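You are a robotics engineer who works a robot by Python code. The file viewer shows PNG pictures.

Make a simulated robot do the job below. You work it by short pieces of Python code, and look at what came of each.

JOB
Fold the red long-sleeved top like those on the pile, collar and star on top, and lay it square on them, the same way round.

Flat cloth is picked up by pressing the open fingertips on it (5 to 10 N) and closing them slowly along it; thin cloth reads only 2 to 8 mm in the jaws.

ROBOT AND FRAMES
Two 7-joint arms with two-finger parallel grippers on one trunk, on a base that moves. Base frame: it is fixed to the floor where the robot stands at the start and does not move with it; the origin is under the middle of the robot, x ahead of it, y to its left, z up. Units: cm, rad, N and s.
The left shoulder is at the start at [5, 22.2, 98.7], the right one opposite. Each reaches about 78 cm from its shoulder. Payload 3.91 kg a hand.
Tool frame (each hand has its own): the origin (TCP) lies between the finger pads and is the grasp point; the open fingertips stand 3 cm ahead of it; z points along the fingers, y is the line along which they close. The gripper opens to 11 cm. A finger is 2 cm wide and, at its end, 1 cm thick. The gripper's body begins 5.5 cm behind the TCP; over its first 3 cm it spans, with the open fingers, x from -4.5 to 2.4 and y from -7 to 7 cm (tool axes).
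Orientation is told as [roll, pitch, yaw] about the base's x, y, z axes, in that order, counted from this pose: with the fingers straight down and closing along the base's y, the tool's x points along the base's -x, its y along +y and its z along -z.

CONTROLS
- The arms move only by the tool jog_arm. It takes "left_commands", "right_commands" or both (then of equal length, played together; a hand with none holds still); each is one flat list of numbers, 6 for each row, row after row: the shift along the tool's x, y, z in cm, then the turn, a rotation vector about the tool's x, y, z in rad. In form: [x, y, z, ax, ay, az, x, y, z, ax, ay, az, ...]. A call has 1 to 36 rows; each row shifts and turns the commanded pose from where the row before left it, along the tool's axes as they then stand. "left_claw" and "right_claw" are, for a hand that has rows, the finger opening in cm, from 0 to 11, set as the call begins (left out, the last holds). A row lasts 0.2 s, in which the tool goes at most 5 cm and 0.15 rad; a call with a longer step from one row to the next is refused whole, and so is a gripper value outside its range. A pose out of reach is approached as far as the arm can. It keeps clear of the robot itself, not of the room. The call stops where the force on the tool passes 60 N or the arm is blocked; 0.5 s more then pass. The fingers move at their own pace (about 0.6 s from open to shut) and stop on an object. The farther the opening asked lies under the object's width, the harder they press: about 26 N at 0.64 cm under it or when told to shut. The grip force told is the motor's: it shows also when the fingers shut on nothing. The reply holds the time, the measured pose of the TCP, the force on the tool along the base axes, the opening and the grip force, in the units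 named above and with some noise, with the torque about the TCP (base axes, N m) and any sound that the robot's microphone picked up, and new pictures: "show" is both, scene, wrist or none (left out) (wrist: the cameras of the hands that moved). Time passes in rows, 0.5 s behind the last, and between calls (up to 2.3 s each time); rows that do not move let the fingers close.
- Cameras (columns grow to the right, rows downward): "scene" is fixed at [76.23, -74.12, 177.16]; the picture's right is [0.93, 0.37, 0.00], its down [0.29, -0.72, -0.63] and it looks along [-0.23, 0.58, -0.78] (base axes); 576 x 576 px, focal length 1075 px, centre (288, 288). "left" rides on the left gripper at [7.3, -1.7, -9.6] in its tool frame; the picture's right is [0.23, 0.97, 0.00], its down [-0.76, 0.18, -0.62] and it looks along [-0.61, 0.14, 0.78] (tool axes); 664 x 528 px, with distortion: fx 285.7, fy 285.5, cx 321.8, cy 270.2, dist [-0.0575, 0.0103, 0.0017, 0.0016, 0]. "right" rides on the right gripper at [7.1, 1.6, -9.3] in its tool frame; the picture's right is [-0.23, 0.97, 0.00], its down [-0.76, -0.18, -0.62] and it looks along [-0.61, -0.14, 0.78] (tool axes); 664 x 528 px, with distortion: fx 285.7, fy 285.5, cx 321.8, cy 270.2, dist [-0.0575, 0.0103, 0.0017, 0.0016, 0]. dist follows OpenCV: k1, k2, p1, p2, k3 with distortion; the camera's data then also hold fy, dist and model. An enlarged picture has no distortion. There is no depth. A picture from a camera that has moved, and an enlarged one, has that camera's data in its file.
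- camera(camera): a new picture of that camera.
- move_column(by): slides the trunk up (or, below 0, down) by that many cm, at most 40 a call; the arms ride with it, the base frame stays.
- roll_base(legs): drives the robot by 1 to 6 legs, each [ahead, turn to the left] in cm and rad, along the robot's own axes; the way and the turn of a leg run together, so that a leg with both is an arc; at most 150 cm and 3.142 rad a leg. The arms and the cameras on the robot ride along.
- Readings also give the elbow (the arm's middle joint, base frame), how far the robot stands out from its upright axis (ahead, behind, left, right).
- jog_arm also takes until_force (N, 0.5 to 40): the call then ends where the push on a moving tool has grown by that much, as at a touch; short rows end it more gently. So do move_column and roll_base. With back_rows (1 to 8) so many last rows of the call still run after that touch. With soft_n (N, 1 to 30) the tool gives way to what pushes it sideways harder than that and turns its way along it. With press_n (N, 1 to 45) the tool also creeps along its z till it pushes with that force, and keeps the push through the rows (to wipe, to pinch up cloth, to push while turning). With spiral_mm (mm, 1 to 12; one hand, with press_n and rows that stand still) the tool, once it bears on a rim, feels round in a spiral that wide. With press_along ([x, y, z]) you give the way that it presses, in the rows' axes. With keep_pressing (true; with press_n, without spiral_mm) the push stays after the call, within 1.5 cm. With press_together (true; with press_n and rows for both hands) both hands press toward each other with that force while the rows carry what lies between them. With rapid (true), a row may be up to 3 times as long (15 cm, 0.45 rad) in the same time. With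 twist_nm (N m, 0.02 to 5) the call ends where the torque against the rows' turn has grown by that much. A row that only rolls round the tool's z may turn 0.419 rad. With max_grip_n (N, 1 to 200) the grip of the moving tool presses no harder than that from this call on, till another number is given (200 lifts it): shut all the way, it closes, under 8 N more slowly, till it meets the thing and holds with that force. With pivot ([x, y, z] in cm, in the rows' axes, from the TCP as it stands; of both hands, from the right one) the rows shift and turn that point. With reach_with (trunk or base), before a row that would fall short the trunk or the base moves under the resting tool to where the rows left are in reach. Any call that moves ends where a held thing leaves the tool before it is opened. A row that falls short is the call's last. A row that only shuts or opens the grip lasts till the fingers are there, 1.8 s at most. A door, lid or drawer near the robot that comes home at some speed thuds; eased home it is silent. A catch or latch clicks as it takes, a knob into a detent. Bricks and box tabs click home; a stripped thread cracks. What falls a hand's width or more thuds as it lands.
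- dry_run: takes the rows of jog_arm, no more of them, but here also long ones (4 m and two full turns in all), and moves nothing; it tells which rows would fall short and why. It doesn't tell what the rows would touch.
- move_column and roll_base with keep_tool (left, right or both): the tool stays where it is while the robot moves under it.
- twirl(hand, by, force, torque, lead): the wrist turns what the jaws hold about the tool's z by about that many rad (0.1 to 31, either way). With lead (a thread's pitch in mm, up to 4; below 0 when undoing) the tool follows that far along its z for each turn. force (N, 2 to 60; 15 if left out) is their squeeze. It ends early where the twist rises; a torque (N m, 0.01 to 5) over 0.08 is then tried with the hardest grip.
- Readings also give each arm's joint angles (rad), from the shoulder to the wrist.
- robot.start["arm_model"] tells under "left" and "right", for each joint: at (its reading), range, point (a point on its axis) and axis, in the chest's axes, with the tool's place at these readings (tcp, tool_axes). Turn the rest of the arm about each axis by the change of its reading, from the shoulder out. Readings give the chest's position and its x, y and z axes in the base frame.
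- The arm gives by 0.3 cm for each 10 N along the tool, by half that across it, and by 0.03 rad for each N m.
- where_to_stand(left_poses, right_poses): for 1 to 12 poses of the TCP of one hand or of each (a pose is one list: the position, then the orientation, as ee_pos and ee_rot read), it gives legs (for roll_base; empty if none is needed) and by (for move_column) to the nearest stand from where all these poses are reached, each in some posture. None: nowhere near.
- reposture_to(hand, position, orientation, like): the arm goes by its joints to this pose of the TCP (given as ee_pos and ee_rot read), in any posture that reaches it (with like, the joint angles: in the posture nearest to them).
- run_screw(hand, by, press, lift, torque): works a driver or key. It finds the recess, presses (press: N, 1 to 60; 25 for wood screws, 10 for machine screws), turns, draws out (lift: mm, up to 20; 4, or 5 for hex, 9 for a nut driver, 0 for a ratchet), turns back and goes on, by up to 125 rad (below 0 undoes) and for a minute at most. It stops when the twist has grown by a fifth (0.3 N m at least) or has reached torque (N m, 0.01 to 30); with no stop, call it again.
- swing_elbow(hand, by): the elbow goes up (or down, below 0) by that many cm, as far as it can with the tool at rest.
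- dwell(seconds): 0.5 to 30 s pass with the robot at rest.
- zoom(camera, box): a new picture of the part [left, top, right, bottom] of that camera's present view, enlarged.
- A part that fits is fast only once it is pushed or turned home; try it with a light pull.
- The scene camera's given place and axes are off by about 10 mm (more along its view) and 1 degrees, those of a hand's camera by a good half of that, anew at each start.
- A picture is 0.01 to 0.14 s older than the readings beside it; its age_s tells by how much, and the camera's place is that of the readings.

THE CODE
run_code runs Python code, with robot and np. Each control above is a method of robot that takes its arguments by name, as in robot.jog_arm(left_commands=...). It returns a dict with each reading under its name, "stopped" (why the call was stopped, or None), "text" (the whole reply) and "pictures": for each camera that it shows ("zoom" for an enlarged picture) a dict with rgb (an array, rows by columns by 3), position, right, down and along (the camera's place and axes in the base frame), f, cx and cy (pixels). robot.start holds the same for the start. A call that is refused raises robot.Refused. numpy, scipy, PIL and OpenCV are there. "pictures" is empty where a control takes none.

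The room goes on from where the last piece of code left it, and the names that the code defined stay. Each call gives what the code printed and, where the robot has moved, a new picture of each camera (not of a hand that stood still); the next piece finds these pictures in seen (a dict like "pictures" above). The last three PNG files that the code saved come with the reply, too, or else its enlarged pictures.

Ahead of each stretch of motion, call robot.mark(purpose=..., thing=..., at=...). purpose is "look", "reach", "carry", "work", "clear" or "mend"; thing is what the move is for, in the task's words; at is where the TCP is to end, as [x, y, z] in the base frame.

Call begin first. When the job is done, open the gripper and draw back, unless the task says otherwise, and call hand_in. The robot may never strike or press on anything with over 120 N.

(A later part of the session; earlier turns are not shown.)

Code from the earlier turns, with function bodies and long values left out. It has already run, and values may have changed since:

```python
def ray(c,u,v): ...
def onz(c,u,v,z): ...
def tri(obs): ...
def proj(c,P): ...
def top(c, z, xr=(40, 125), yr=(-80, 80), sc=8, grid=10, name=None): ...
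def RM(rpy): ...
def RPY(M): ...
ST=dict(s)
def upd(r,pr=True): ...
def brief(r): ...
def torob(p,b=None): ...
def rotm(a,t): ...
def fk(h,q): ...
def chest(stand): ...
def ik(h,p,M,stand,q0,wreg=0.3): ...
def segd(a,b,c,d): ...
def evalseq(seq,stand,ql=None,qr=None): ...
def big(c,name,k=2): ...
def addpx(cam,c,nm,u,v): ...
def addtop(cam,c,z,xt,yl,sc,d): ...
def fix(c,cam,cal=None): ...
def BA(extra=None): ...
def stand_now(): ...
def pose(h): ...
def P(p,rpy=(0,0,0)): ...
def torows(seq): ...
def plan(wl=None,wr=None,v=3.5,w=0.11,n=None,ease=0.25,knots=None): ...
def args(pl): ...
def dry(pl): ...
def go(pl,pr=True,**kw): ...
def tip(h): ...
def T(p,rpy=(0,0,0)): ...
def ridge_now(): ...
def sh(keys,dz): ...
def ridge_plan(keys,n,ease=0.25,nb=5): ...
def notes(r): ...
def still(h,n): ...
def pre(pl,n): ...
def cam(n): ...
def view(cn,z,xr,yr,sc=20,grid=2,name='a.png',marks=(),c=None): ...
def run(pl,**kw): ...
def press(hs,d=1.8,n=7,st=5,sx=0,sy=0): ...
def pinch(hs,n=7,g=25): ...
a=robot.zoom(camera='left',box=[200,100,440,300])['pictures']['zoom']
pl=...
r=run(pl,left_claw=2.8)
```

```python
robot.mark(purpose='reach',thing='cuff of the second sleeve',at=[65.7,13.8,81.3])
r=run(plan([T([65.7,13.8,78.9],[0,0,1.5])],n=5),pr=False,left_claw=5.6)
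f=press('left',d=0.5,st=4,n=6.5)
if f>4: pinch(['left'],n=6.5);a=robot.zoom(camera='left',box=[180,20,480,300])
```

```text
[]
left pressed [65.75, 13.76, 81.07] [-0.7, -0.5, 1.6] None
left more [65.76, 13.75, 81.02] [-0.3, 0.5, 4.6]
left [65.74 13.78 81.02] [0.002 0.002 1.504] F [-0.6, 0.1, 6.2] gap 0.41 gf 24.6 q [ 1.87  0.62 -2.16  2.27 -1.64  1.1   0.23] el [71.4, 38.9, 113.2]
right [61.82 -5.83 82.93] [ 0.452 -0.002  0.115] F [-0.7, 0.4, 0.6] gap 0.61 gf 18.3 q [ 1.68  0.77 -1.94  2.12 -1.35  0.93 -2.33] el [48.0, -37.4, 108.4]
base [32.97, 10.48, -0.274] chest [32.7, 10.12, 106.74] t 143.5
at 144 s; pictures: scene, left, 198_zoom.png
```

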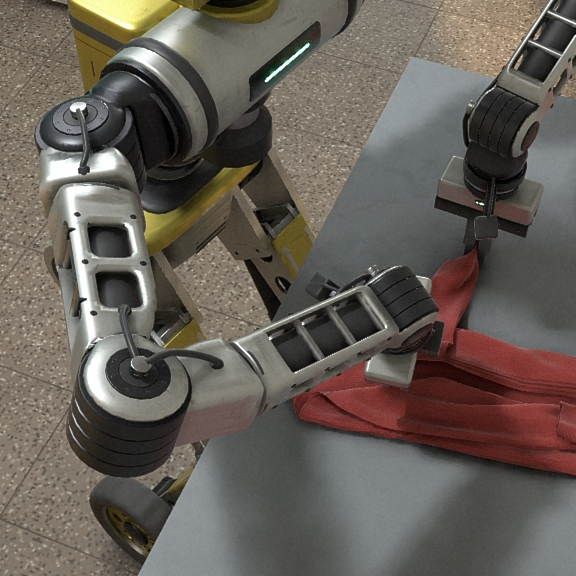

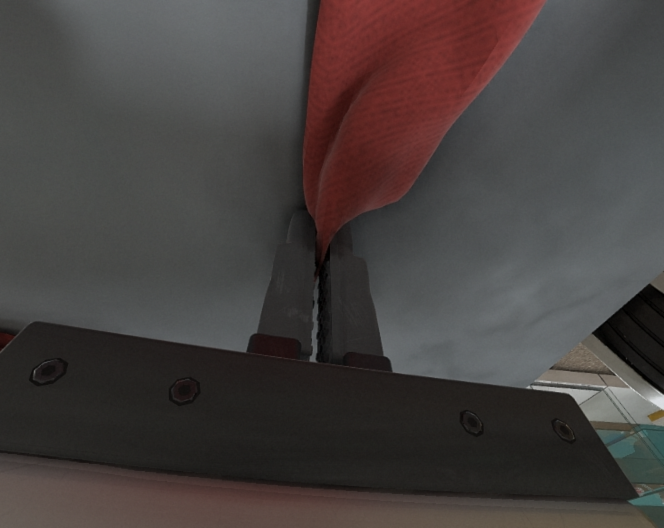

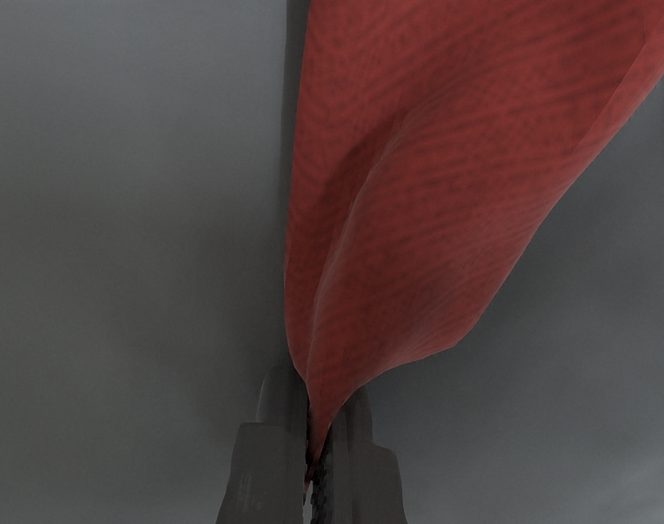

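```python
robot.mark(purpose='work',thing='second sleeve (fold it along the back)',at=[80.5,-4.3,84])
pl=plan([T([69,11.5,83.3],[0,0.05,1.25]),T([74.3,5,87],[0,0.15,0.75]),T([78.2,-2,85.3],[0,0.28,0.25]),T([79.7,-4.3,81.2],[0,0.33,0.05])],v=2.2,w=0.12,ease=0.2)
r=run(pl)
if r:
    a=robot.zoom(camera='right',box=[180,20,560,330])['pictures']['zoom'];big(a,'a.png');view('scene',79.5,(46,86),(-22,18),sc=24,grid=5,name='c.png');
```

```text
left [80.67 -4.22 83.92] [0.    0.323 0.047] F [-0.9, 0.1, 1.8] gap 0.37 gf 23.3 q [ 1.57  0.01 -1.78  0.84 -1.14  1.55 -2.03] el [71.8, 20.4, 106.2]
right [61.85 -5.82 82.92] [ 0.452 -0.002  0.115] F [-0.5, 0.1, 0.2] gap 0.61 gf 19.2 q [ 1.68  0.77 -1.94  2.12 -1.35  0.93 -2.32] el [48.0, -37.4, 108.4]
base [32.97, 10.48, -0.274] chest [32.72, 10.12, 106.74] t 148.0
[]
at 148 s; pictures: scene, left, a.png, c.png
```

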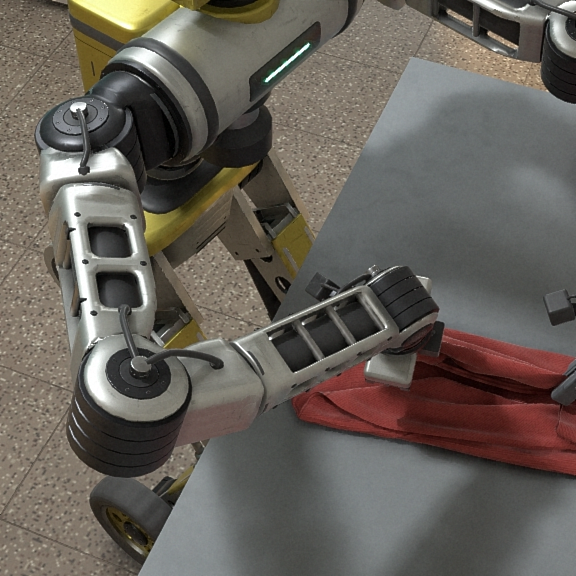

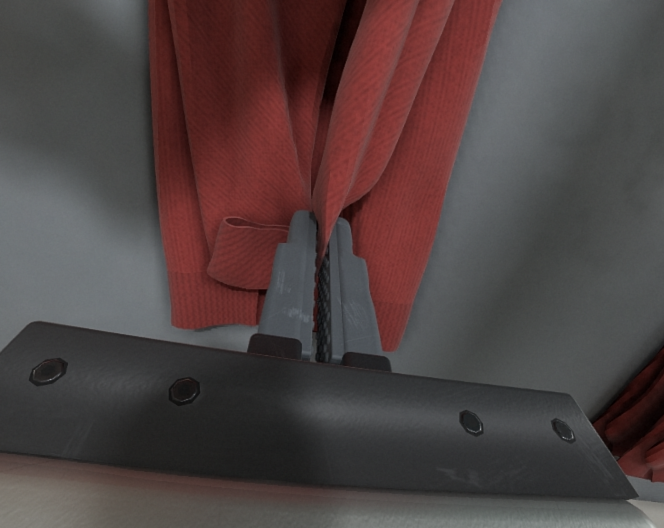

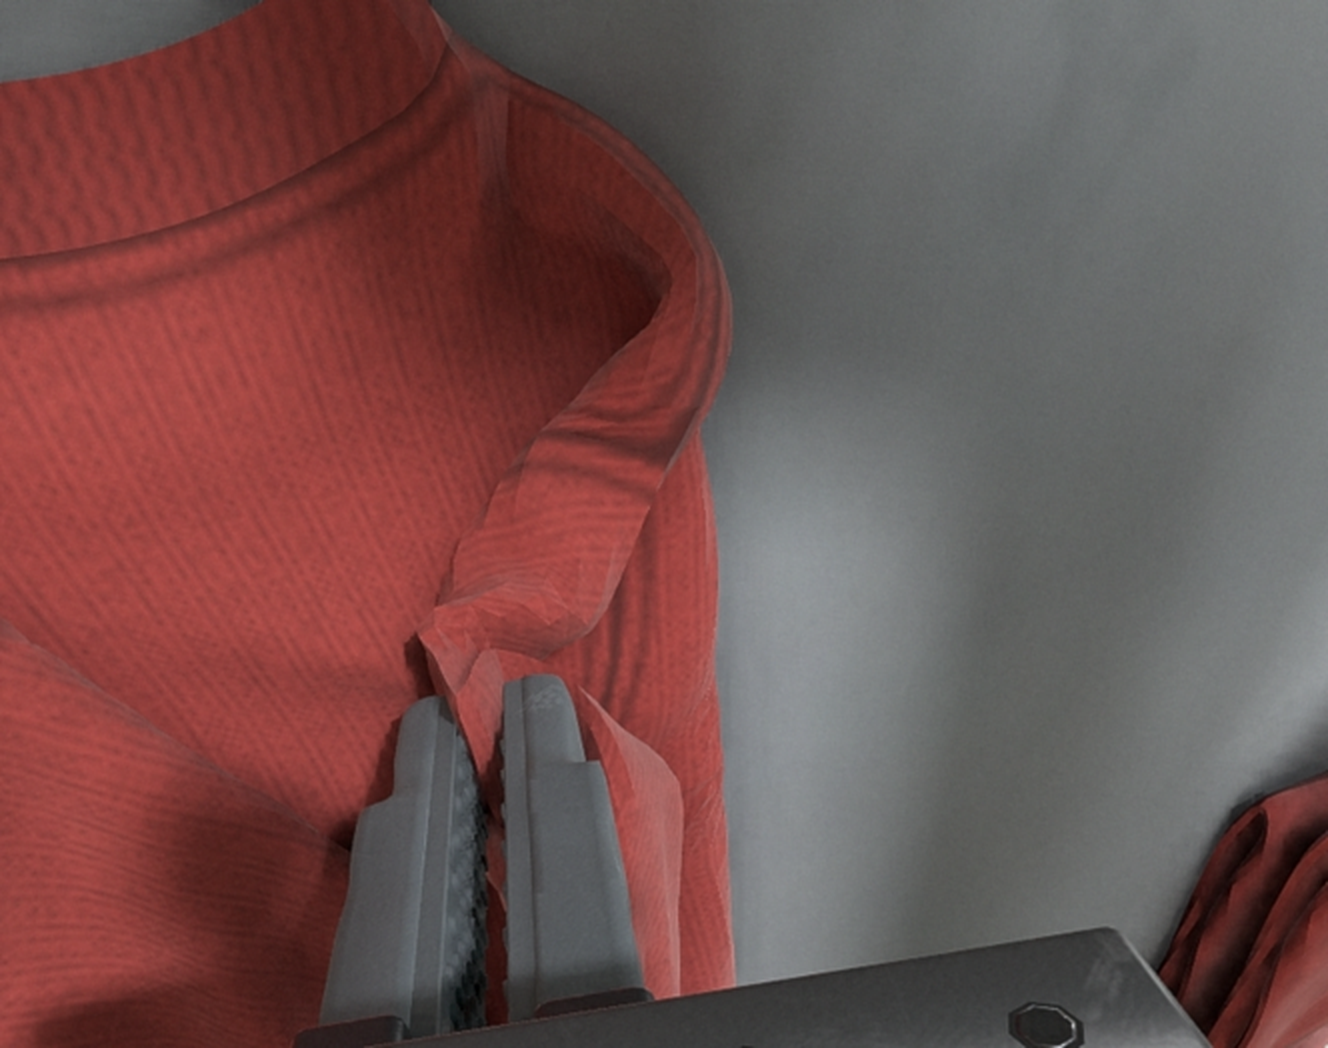

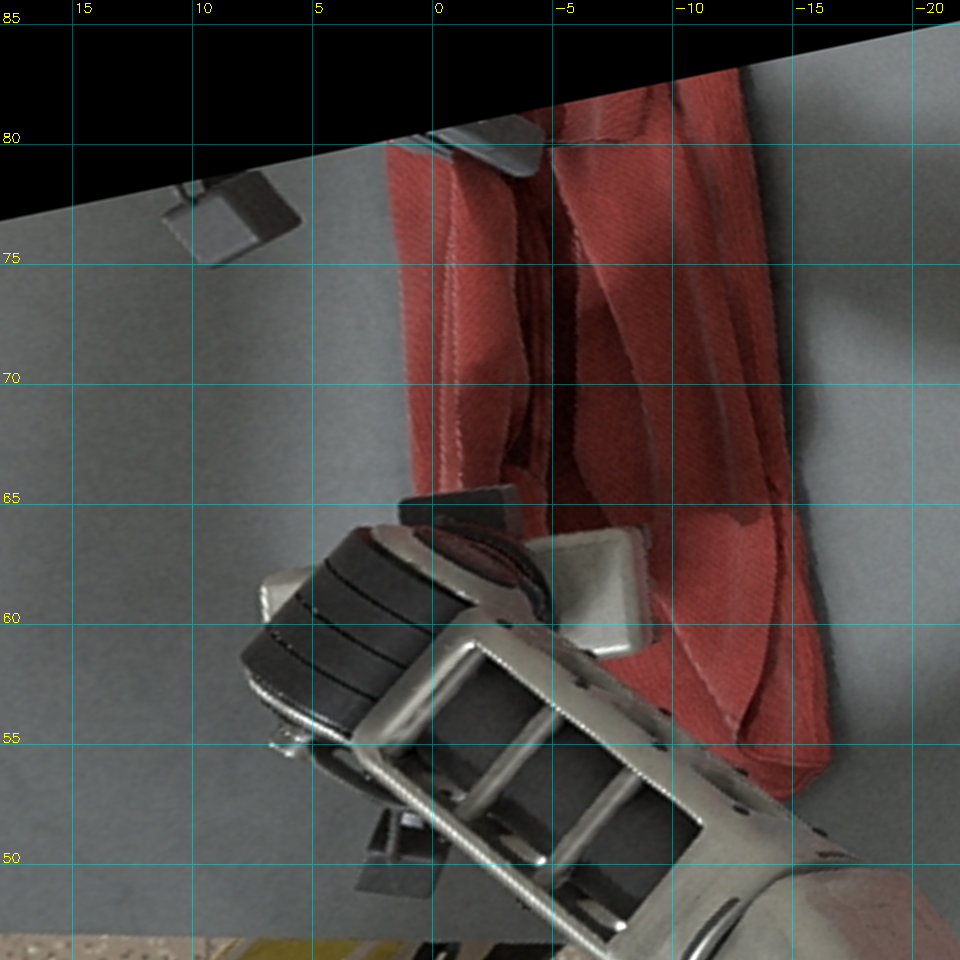

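```python
robot.mark(purpose='work',thing='second sleeve (lay it flat)',at=[80.3,-4.7,83.2])
pl=plan([T([79.6,-3.0,80.9],[0.55,0.15,0.1])],[T([61.4,-3.0,80.3],[0.45,0,0.12])],n=7)
r=run(pl)
if r:
    view('scene',79.5,(46,86),(-22,18),sc=24,grid=5,name='c.png');a=robot.zoom(camera='left',box=[120,0,540,340])
```

```text
NOT RUN left hand would fall short: row 6 (row 6: joint 2 at its end (1 is at the shoulder); short by 0.1 cm and 0.087 rad; no clear posture reaches the last pose from here; it does with the base 10.0 cm ahead and 0.0 to the left; it does with the tool turned by [-0.506, -0.052, 0.087] rad about the base axes; with reach_with the robot looks for a place from which the rows are in reach)
at 148 s; pictures: scene
```

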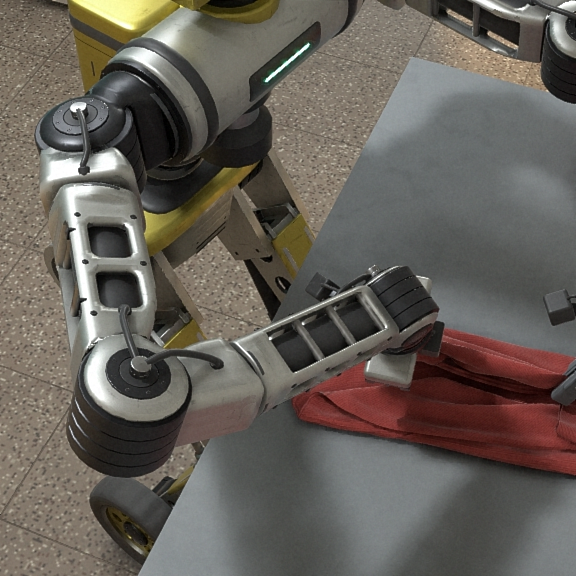

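```python
pl=plan([T([79.6,-3.0,80.9],[0.5,0.0,0.1])],[T([61.4,-3.0,80.3],[0.45,0,0.12])],n=7)
r=run(pl)
if r:
    view('scene',79.5,(46,86),(-22,18),sc=24,grid=5,name='c.png');a=robot.zoom(camera='left',box=[120,0,540,340])
```

```text
left [79.74 -4.49 83.56] [0.503 0.005 0.105] F [-0.4, -0.4, 0.9] gap 0.37 gf 24.2 q [ 1.56 -0.37 -2.03  0.5  -1.34  1.82 -1.94] el [66.3, 10.8, 105.7]
right [61.56 -4.32 83.01] [ 0.452 -0.002  0.114] F [-1.6, -0.1, -0.8] gap 0.61 gf 18.8 q [ 1.67  0.72 -1.93  2.14 -1.37  0.91 -2.26] el [49.0, -36.7, 108.5]
base [32.97, 10.48, -0.274] chest [32.71, 10.11, 106.74] t 150.0
[]
at 150 s; pictures: scene, right, left, c.png
```

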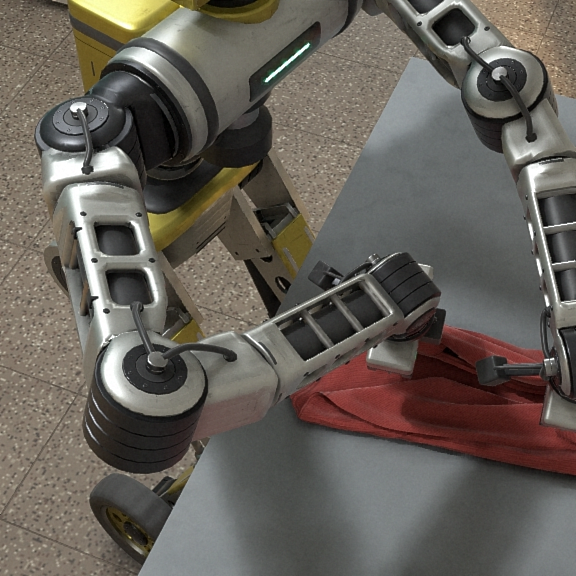

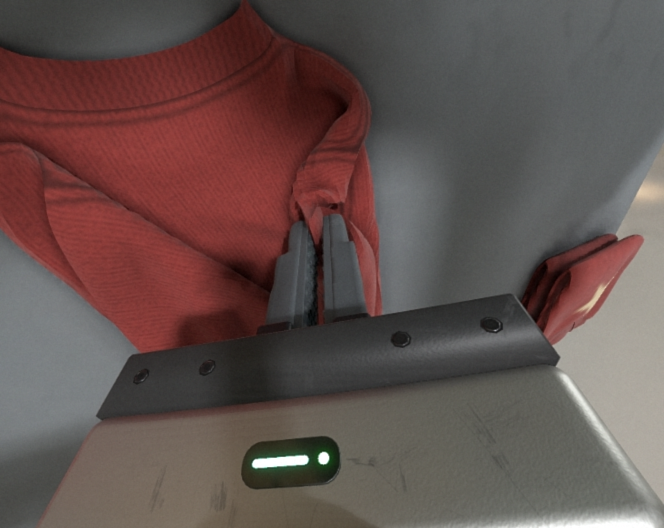

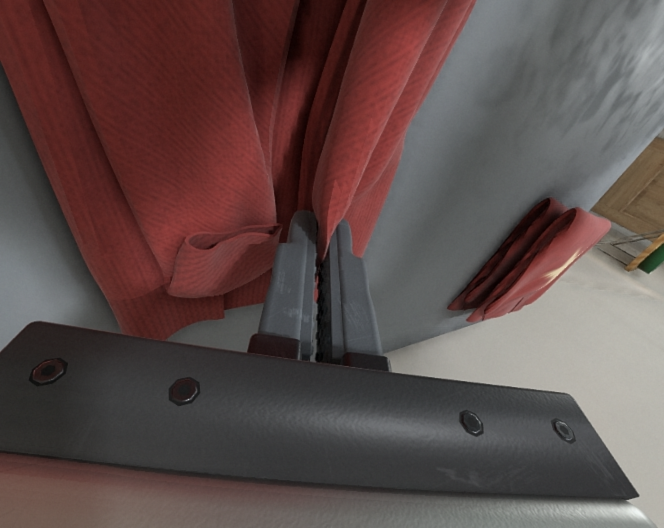

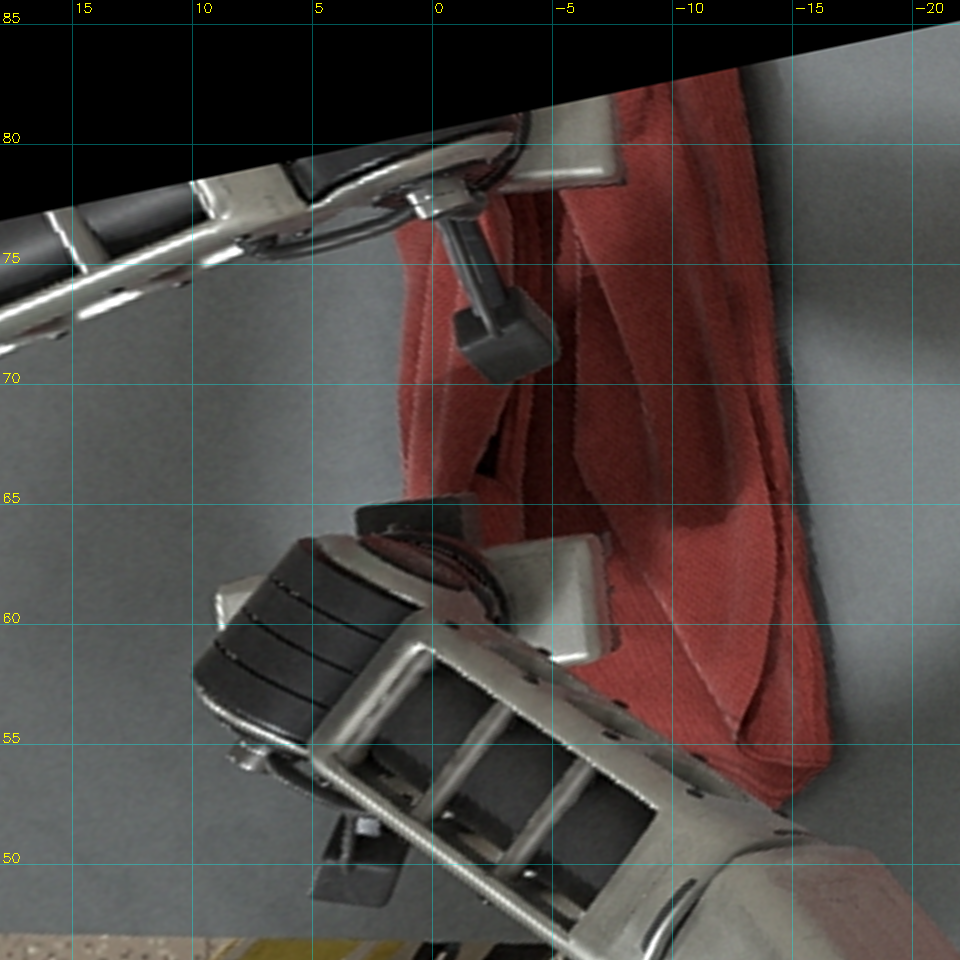

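```python
robot.mark(purpose='reach',thing='shoulders of the top',at=[57,0.4,87])
YL,YR=np.pi/2+0.12,-np.pi/2+0.12
pl=pre(plan([T([79.6,-4.6,85],[0.45,0,0.15]),T([72,0,90],[0.2,0.15,0.8]),T([61,0.5,88],[0.03,0.35,1.5]),T([56.8,-0.6,84],[0,0.38,YL])],
            [T([61.4,-4.8,84.5],[0.42,0,0.08]),T([58,-12,88],[0.2,0.15,-0.6]),T([55,-14.5,86.5],[0.03,0.35,-1.28]),T([54.8,-14.3,84],[0,0.38,YR])],ease=0.2,w=0.125),2)
r=run(pl,left_claw=3.3,right_claw=3.3)
if r:
    view('scene',79.5,(46,86),(-22,18),sc=24,grid=5,name='c.png');view('left',79.3,(46,70),(-12,8),sc=32,grid=2,name='a.png');view('right',79.3,(46,70),(-22,-2),sc=32,grid=2,name='b.png');
```

```text
left [56.69  0.52 86.75] [0.    0.38  1.686] F [1.3, 0.9, 0.9] gap 3.27 gf 0.1 q [ 2.02  0.23 -2.01  2.37 -1.86  0.81  1.07] el [70.8, 27.6, 118.9]
right [ 54.95 -15.44  86.78] [ 0.     0.381 -1.443] F [-1.1, 0.7, 0.7] gap 3.31 gf 0.0 q [ 1.96  1.2  -2.09  2.35 -1.27  1.13 -0.97] el [35.4, -41.9, 110.5]
base [32.97, 10.48, -0.274] chest [32.71, 10.11, 106.78] t 155.1
[]
at 155 s; pictures: scene, right, left, c.png, a.png, b.png
```

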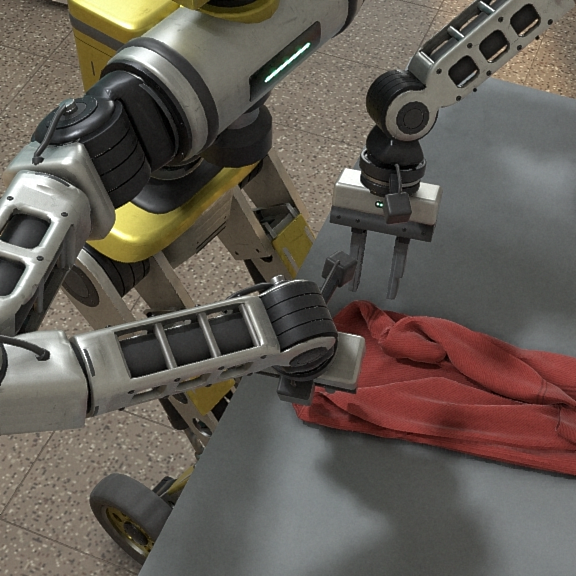

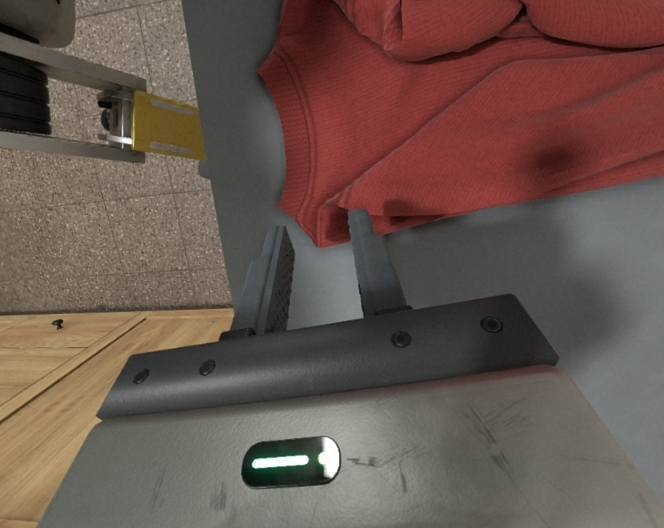

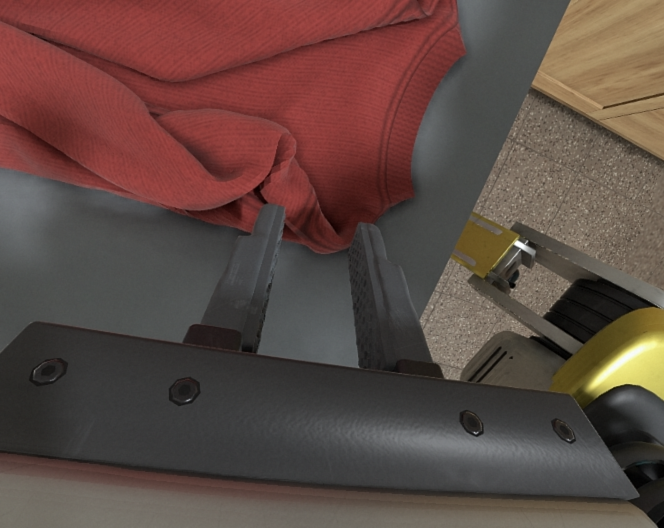

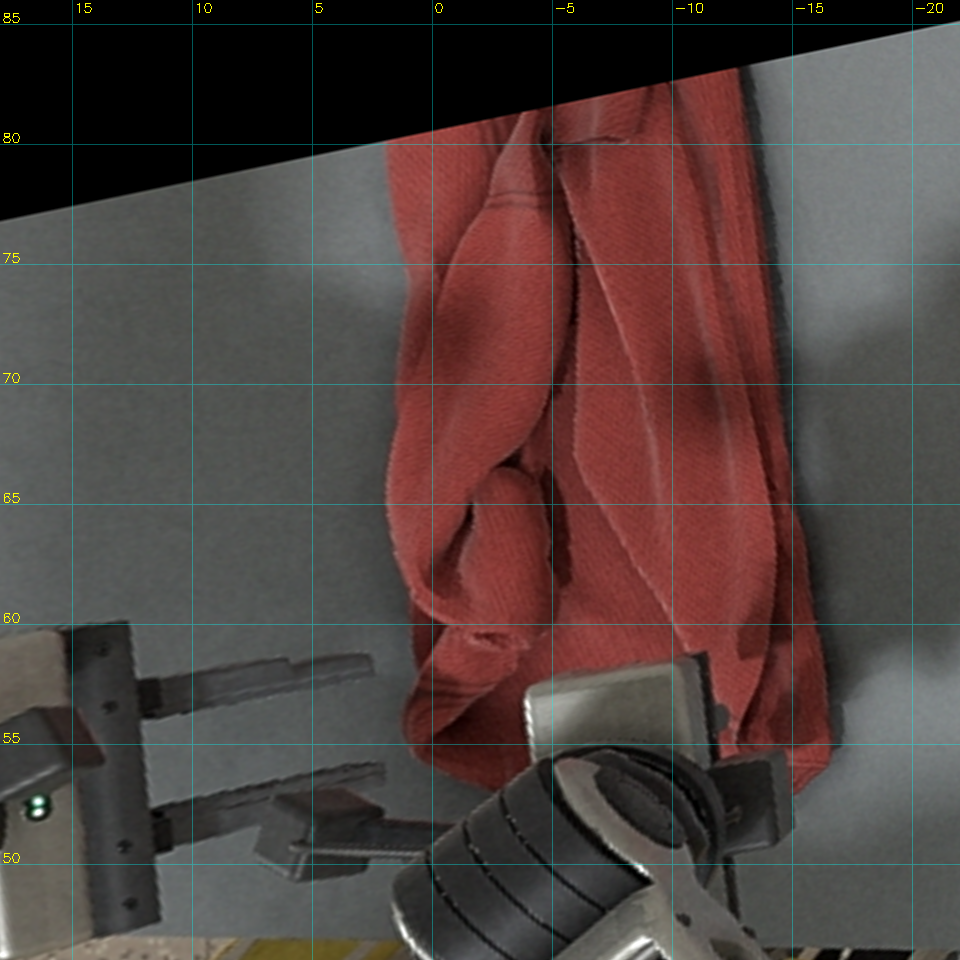

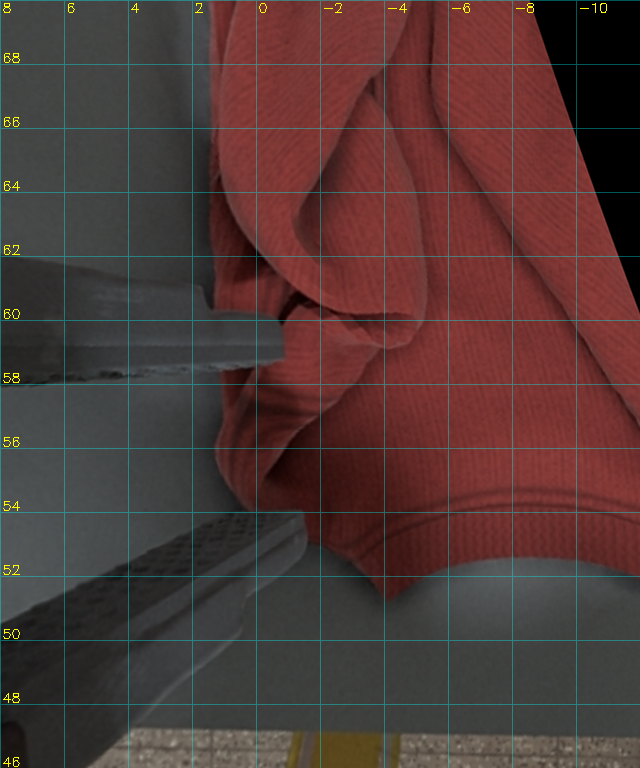

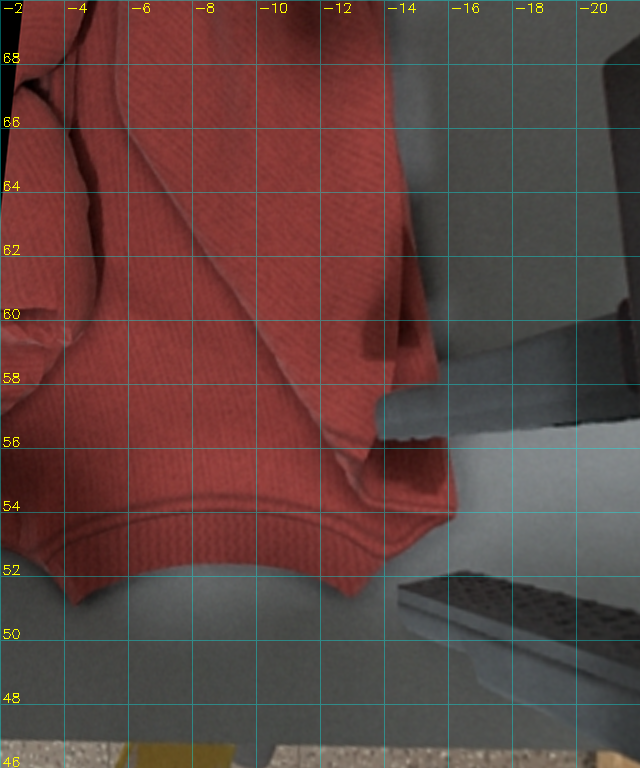

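```python
def down_tool(h): return [float(v) for v in pose(h)[1].T@np.array([0,0,-1.])]
def pressv(hs,d=0.5,n=7,st=4):
    k=max(1,int(np.ceil(d/0.6)));al=np.mean([down_tool(h) for h in hs],axis=0).tolist()
    r=robot.jog_arm(**{h+'_commands':([v*d/k for v in down_tool(h)]+[0,0,0])*k+[0]*6*st for h in hs},press_n=n,press_along=al);upd(r,False)
    for h in hs: print(h,'pressed',tip(h).round(2),r[h+'_ft_force'],r['stopped'])
    for it in range(2):
        low=[h for h in hs if ST[h+'_ft_force'][2]<n-2.2]
        if low and not r['stopped']:
            r=robot.jog_arm(**{h+'_commands':[0]*6*4 for h in low},press_n=n,press_along=al);upd(r,False)
            for h in low: print(h,'more',tip(h).round(2),r[h+'_ft_force'])
    return min(ST[h+'_ft_force'][2] for h in hs)
def pinchv(hs,n=7,g=25,rows=None):
    kw={};al=np.mean([down_tool(h) for h in hs],axis=0).tolist()
    for h in hs: kw[h+'_commands']=[0]*6*8 if rows is None else rows[h];kw[h+'_claw']=0
    r=robot.jog_arm(**kw,press_n=n,press_along=al,max_grip_n=g);upd(r);return r
robot.mark(purpose='reach',thing='shoulders of the top',at=[55.6,0.6,81.6])
r=run(plan([T([55.7,-0.5,79.6],[0,0.38,YL])],[T([54.7,-14.2,79.5],[0,0.38,YR])],n=6),pr=False,left_claw=3.9)
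f=pressv(['left','right'])
if f>4:
    pinchv(['left','right'])
    a=robot.zoom(camera='left',box=[180,90,460,310]);b=robot.zoom(camera='right',box=[180,90,460,310])
```

```text
[]
left pressed [55.69 -0.47 78.89] [-1.0, 0.5, 2.5] None
right pressed [ 54.76 -14.2   78.79] [-1.9, -0.1, 2.8] None
left more [55.68 -0.49 78.73] [-1.4, -0.6, 8.0]
right more [ 54.76 -14.22  78.72] [-1.2, 0.2, 5.4]
left [55.52  0.69 81.55] [-0.005  0.38   1.691] F [-0.2, 1.6, 7.1] gap 0.36 gf 26.0 q [ 1.86  0.16 -2.1   2.35 -2.13  0.86  1.24] el [72.0, 25.0, 114.3]
right [ 54.88 -15.24  81.49] [ 0.005  0.381 -1.45 ] F [-1.3, 1.0, 7.0] gap 0.66 gf 6.7 q [ 1.83  1.16 -2.18  2.31 -1.43  0.98 -0.96] el [36.9, -41.9, 109.1]
base [32.97, 10.48, -0.274] chest [32.68, 10.15, 106.83] t 165.7
at 166 s; pictures: scene, right, left, 223_zoom.png, 224_zoom.png
```

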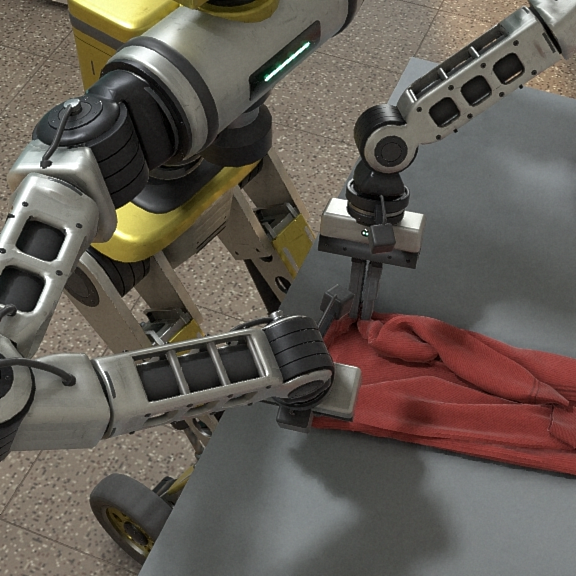

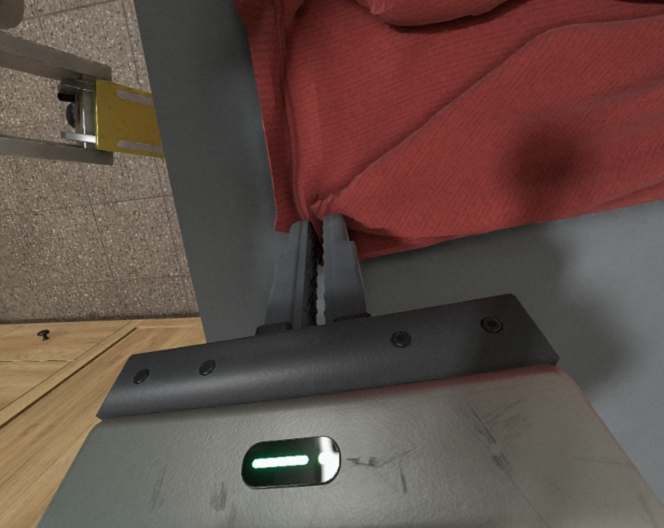

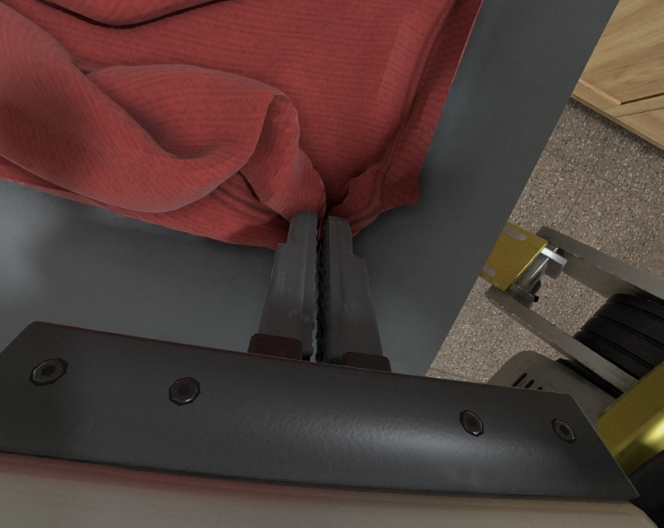

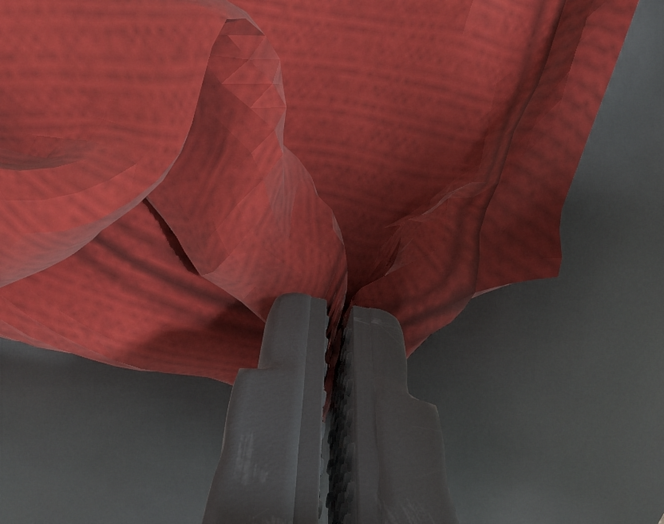

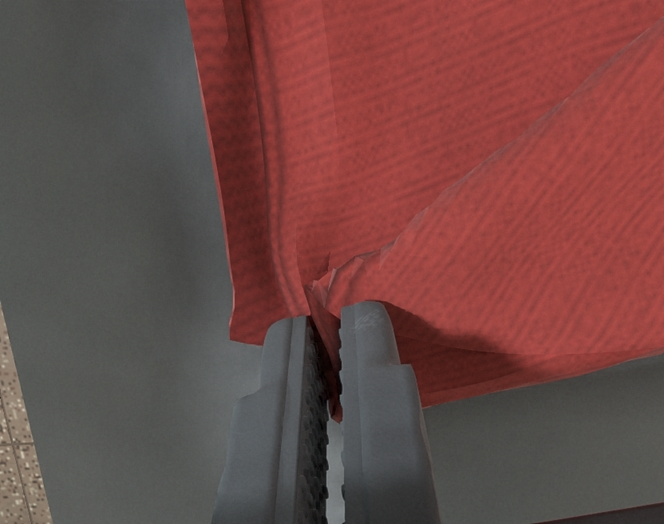

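```python
def TW(p,yaw,out,lean):
    # fingertips at p; hand leaned outward by out, and its wrist leaned away from the robot by lean
    ax=np.array([-np.sin(yaw-np.sign(yaw)*np.pi/2),np.cos(yaw-np.sign(yaw)*np.pi/2),0])
    M=rotm(ax,lean)@RM([0,out,yaw]);return np.array(p,float)-3*M[:,2],M
def arc(a,b,ths,k=0.9):
    a,b=np.array(a,float),np.array(b,float);r=np.linalg.norm((b-a)[:2])/2
    return [np.r_[(a+b)[:2]/2+(a-b)[:2]/2*np.cos(t),a[2]+(b[2]-a[2])*t/np.pi+k*r*np.sin(t)] for t in ths]
ths=np.array([0.2,0.35,0.5,0.65,0.82,1])*np.pi
wl=[TW(p,YL-0.02,0.38,0.4*t/np.pi) for p,t in zip(arc(tip('left'),[79,1.8,81.8],ths,0.85),ths)]
wr=[TW(p,YR-0.02,0.38,0.26*t/np.pi) for p,t in zip(arc(tip('right'),[81.3,-11.6,81.5],ths,0.8),ths)]
robot.mark(purpose='work',thing='upper half of the top (fold it onto the hem)',at=wl[-1][0].round(1).tolist())
r=run(plan(wl,wr,v=2.0,ease=0.2))
if r:
    view('scene',81,(56,90),(-20,12),sc=28,grid=2,name='c.png');view('left',81,(62,92),(-14,10),sc=30,grid=2,name='a.png');view('right',81,(62,92),(-20,4),sc=30,grid=2,name='b.png');
```

```text
left [80.    2.95 84.18] [0.428 0.346 1.826] F [1.2, -1.4, 2.6] gap 0.35 gf 25.6 q [ 1.62  0.52 -1.86  1.41 -0.94  1.11 -0.44] el [73.0, 35.31, 107.5]
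right [ 82.1  -12.68  83.79] [-0.283  0.363 -1.574] F [-1.6, 0.6, 1.3] gap 0.56 gf 4.7 q [ 1.58  0.15 -1.94  0.67 -0.87  1.58 -1.45] el [59.3, -23.2, 106.4]
base [32.97, 10.48, -0.274] chest [32.71, 10.11, 106.73] t 171.0
[]
at 171 s; pictures: scene, right, left, c.png, a.png, b.png
```

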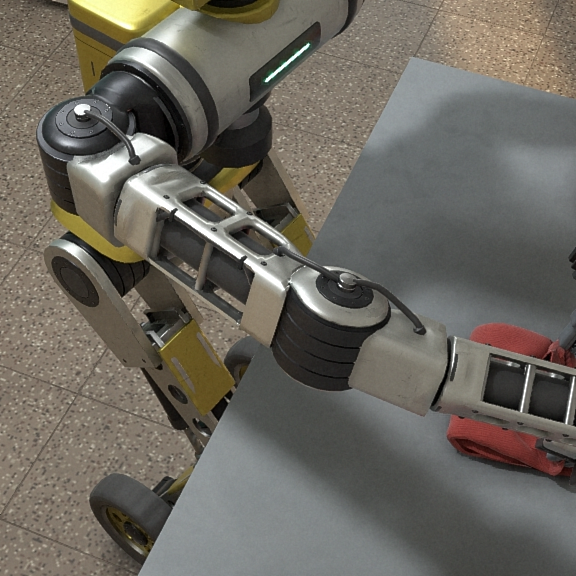

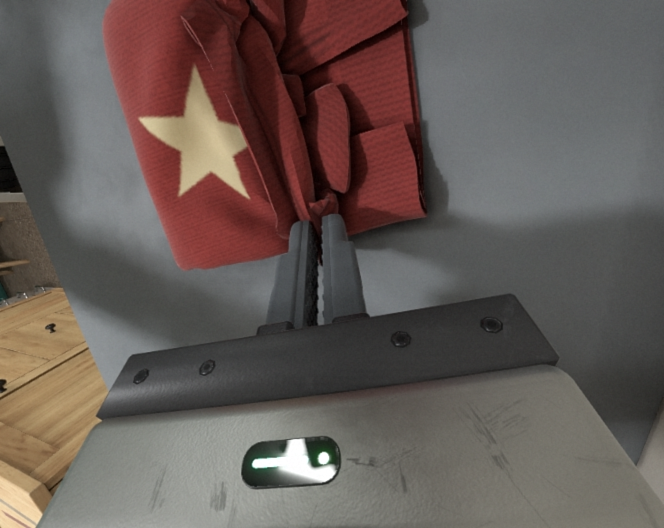

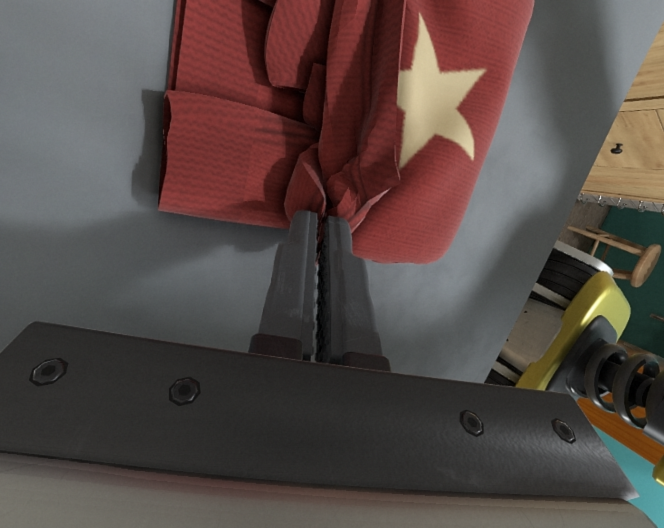

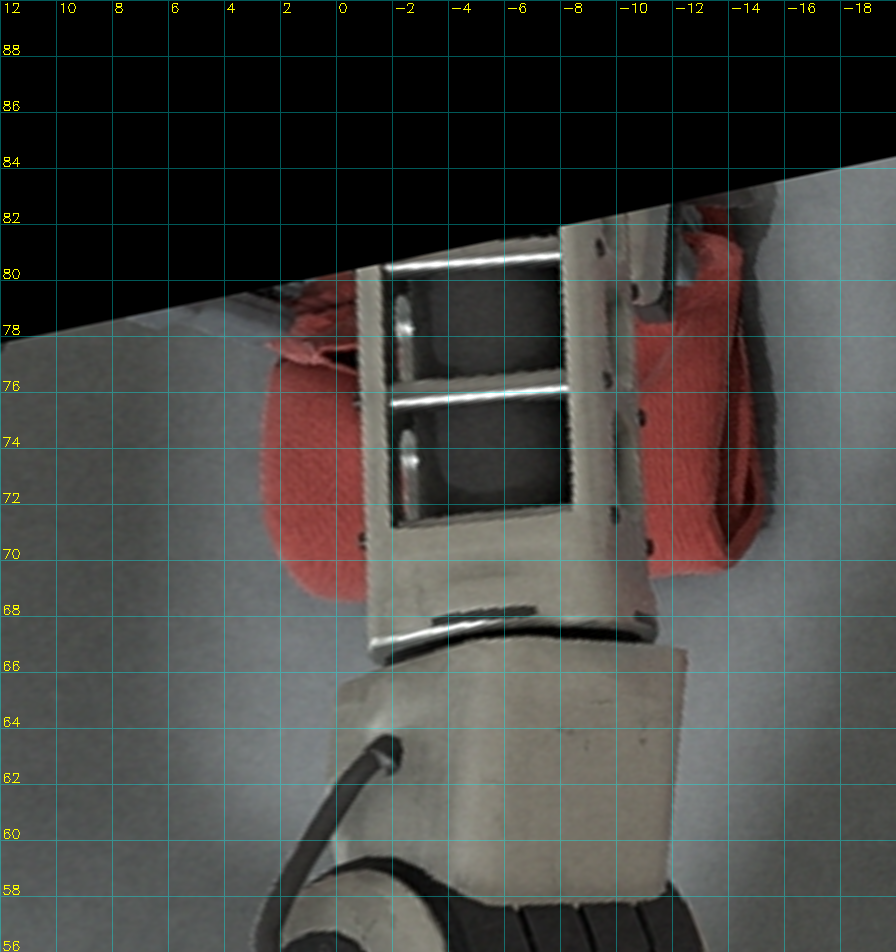

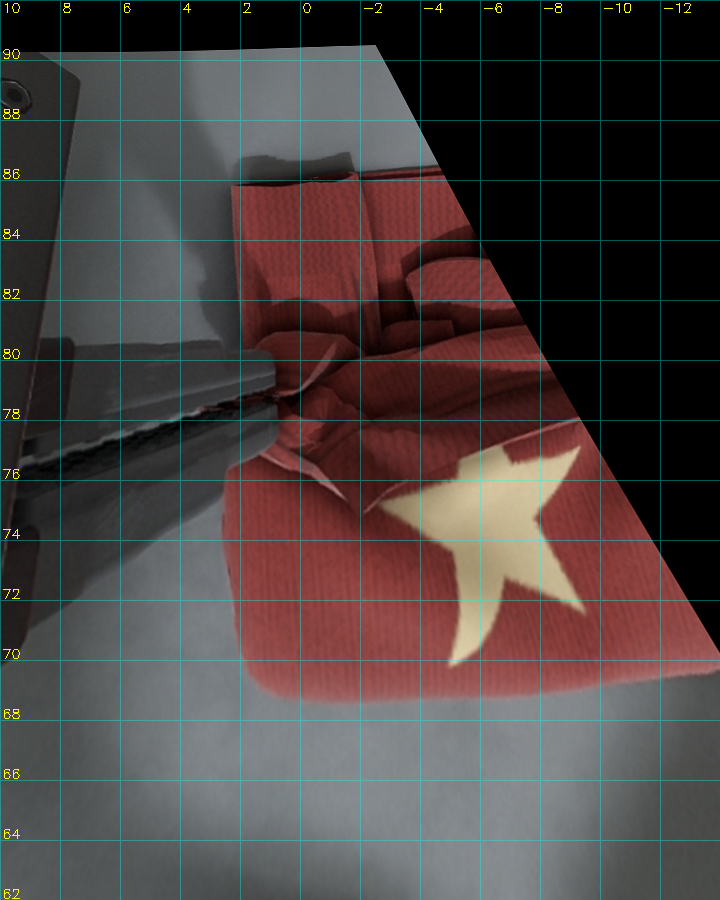

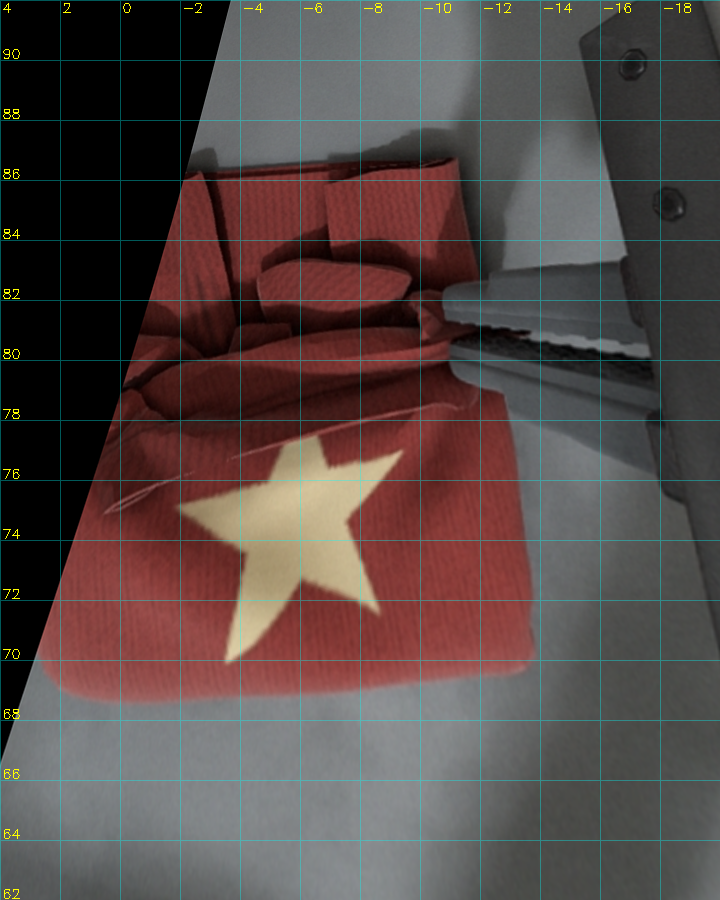

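```python
robot.mark(purpose='work',thing='upper half of the top (square it on the hem)',at=[81.5,3,83.8])
r=run(plan([TW([80.5,1.6,81.3],YL-0.02,0.38,0.45)],n=4),pr=False)
robot.mark(purpose='clear',thing='shoulders of the top',at=[82.5,5,89])
pl=pre(plan([TW([82,2.2,83.5],YL-0.02,0.38,0.4),TW([82,4,87],YL-0.02,0.38,0.2)],[TW([82.3,-12,84],YR-0.02,0.38,0.2),TW([82.5,-14,87],YR-0.02,0.38,0.05)],v=1.8),3)
r=run(pl,left_claw=4.5,right_claw=4.5)
if r:
    view('left',81,(62,92),(-18,10),sc=30,grid=2,name='a.png');view('right',81,(62,92),(-20,8),sc=30,grid=2,name='b.png');
```

```text
[]
left [82.49  5.09 89.77] [0.216 0.372 1.754] F [-0.6, -1.7, -0.2] gap 4.5 gf 0.0 q [ 1.79  0.59 -1.89  1.52 -1.04  1.1  -0.38] el [72.0, 37.7, 111.7]
right [ 82.77 -15.14  89.76] [-0.052  0.386 -1.489] F [-2.0, 0.8, -1.3] gap 4.46 gf 0.1 q [ 1.73  0.35 -1.89  0.96 -0.91  1.42 -1.43] el [56.4, -28.6, 110.5]
base [32.97, 10.48, -0.274] chest [32.71, 10.12, 106.69] t 175.2
[]
at 176 s; pictures: scene, right, left, a.png, b.png
```

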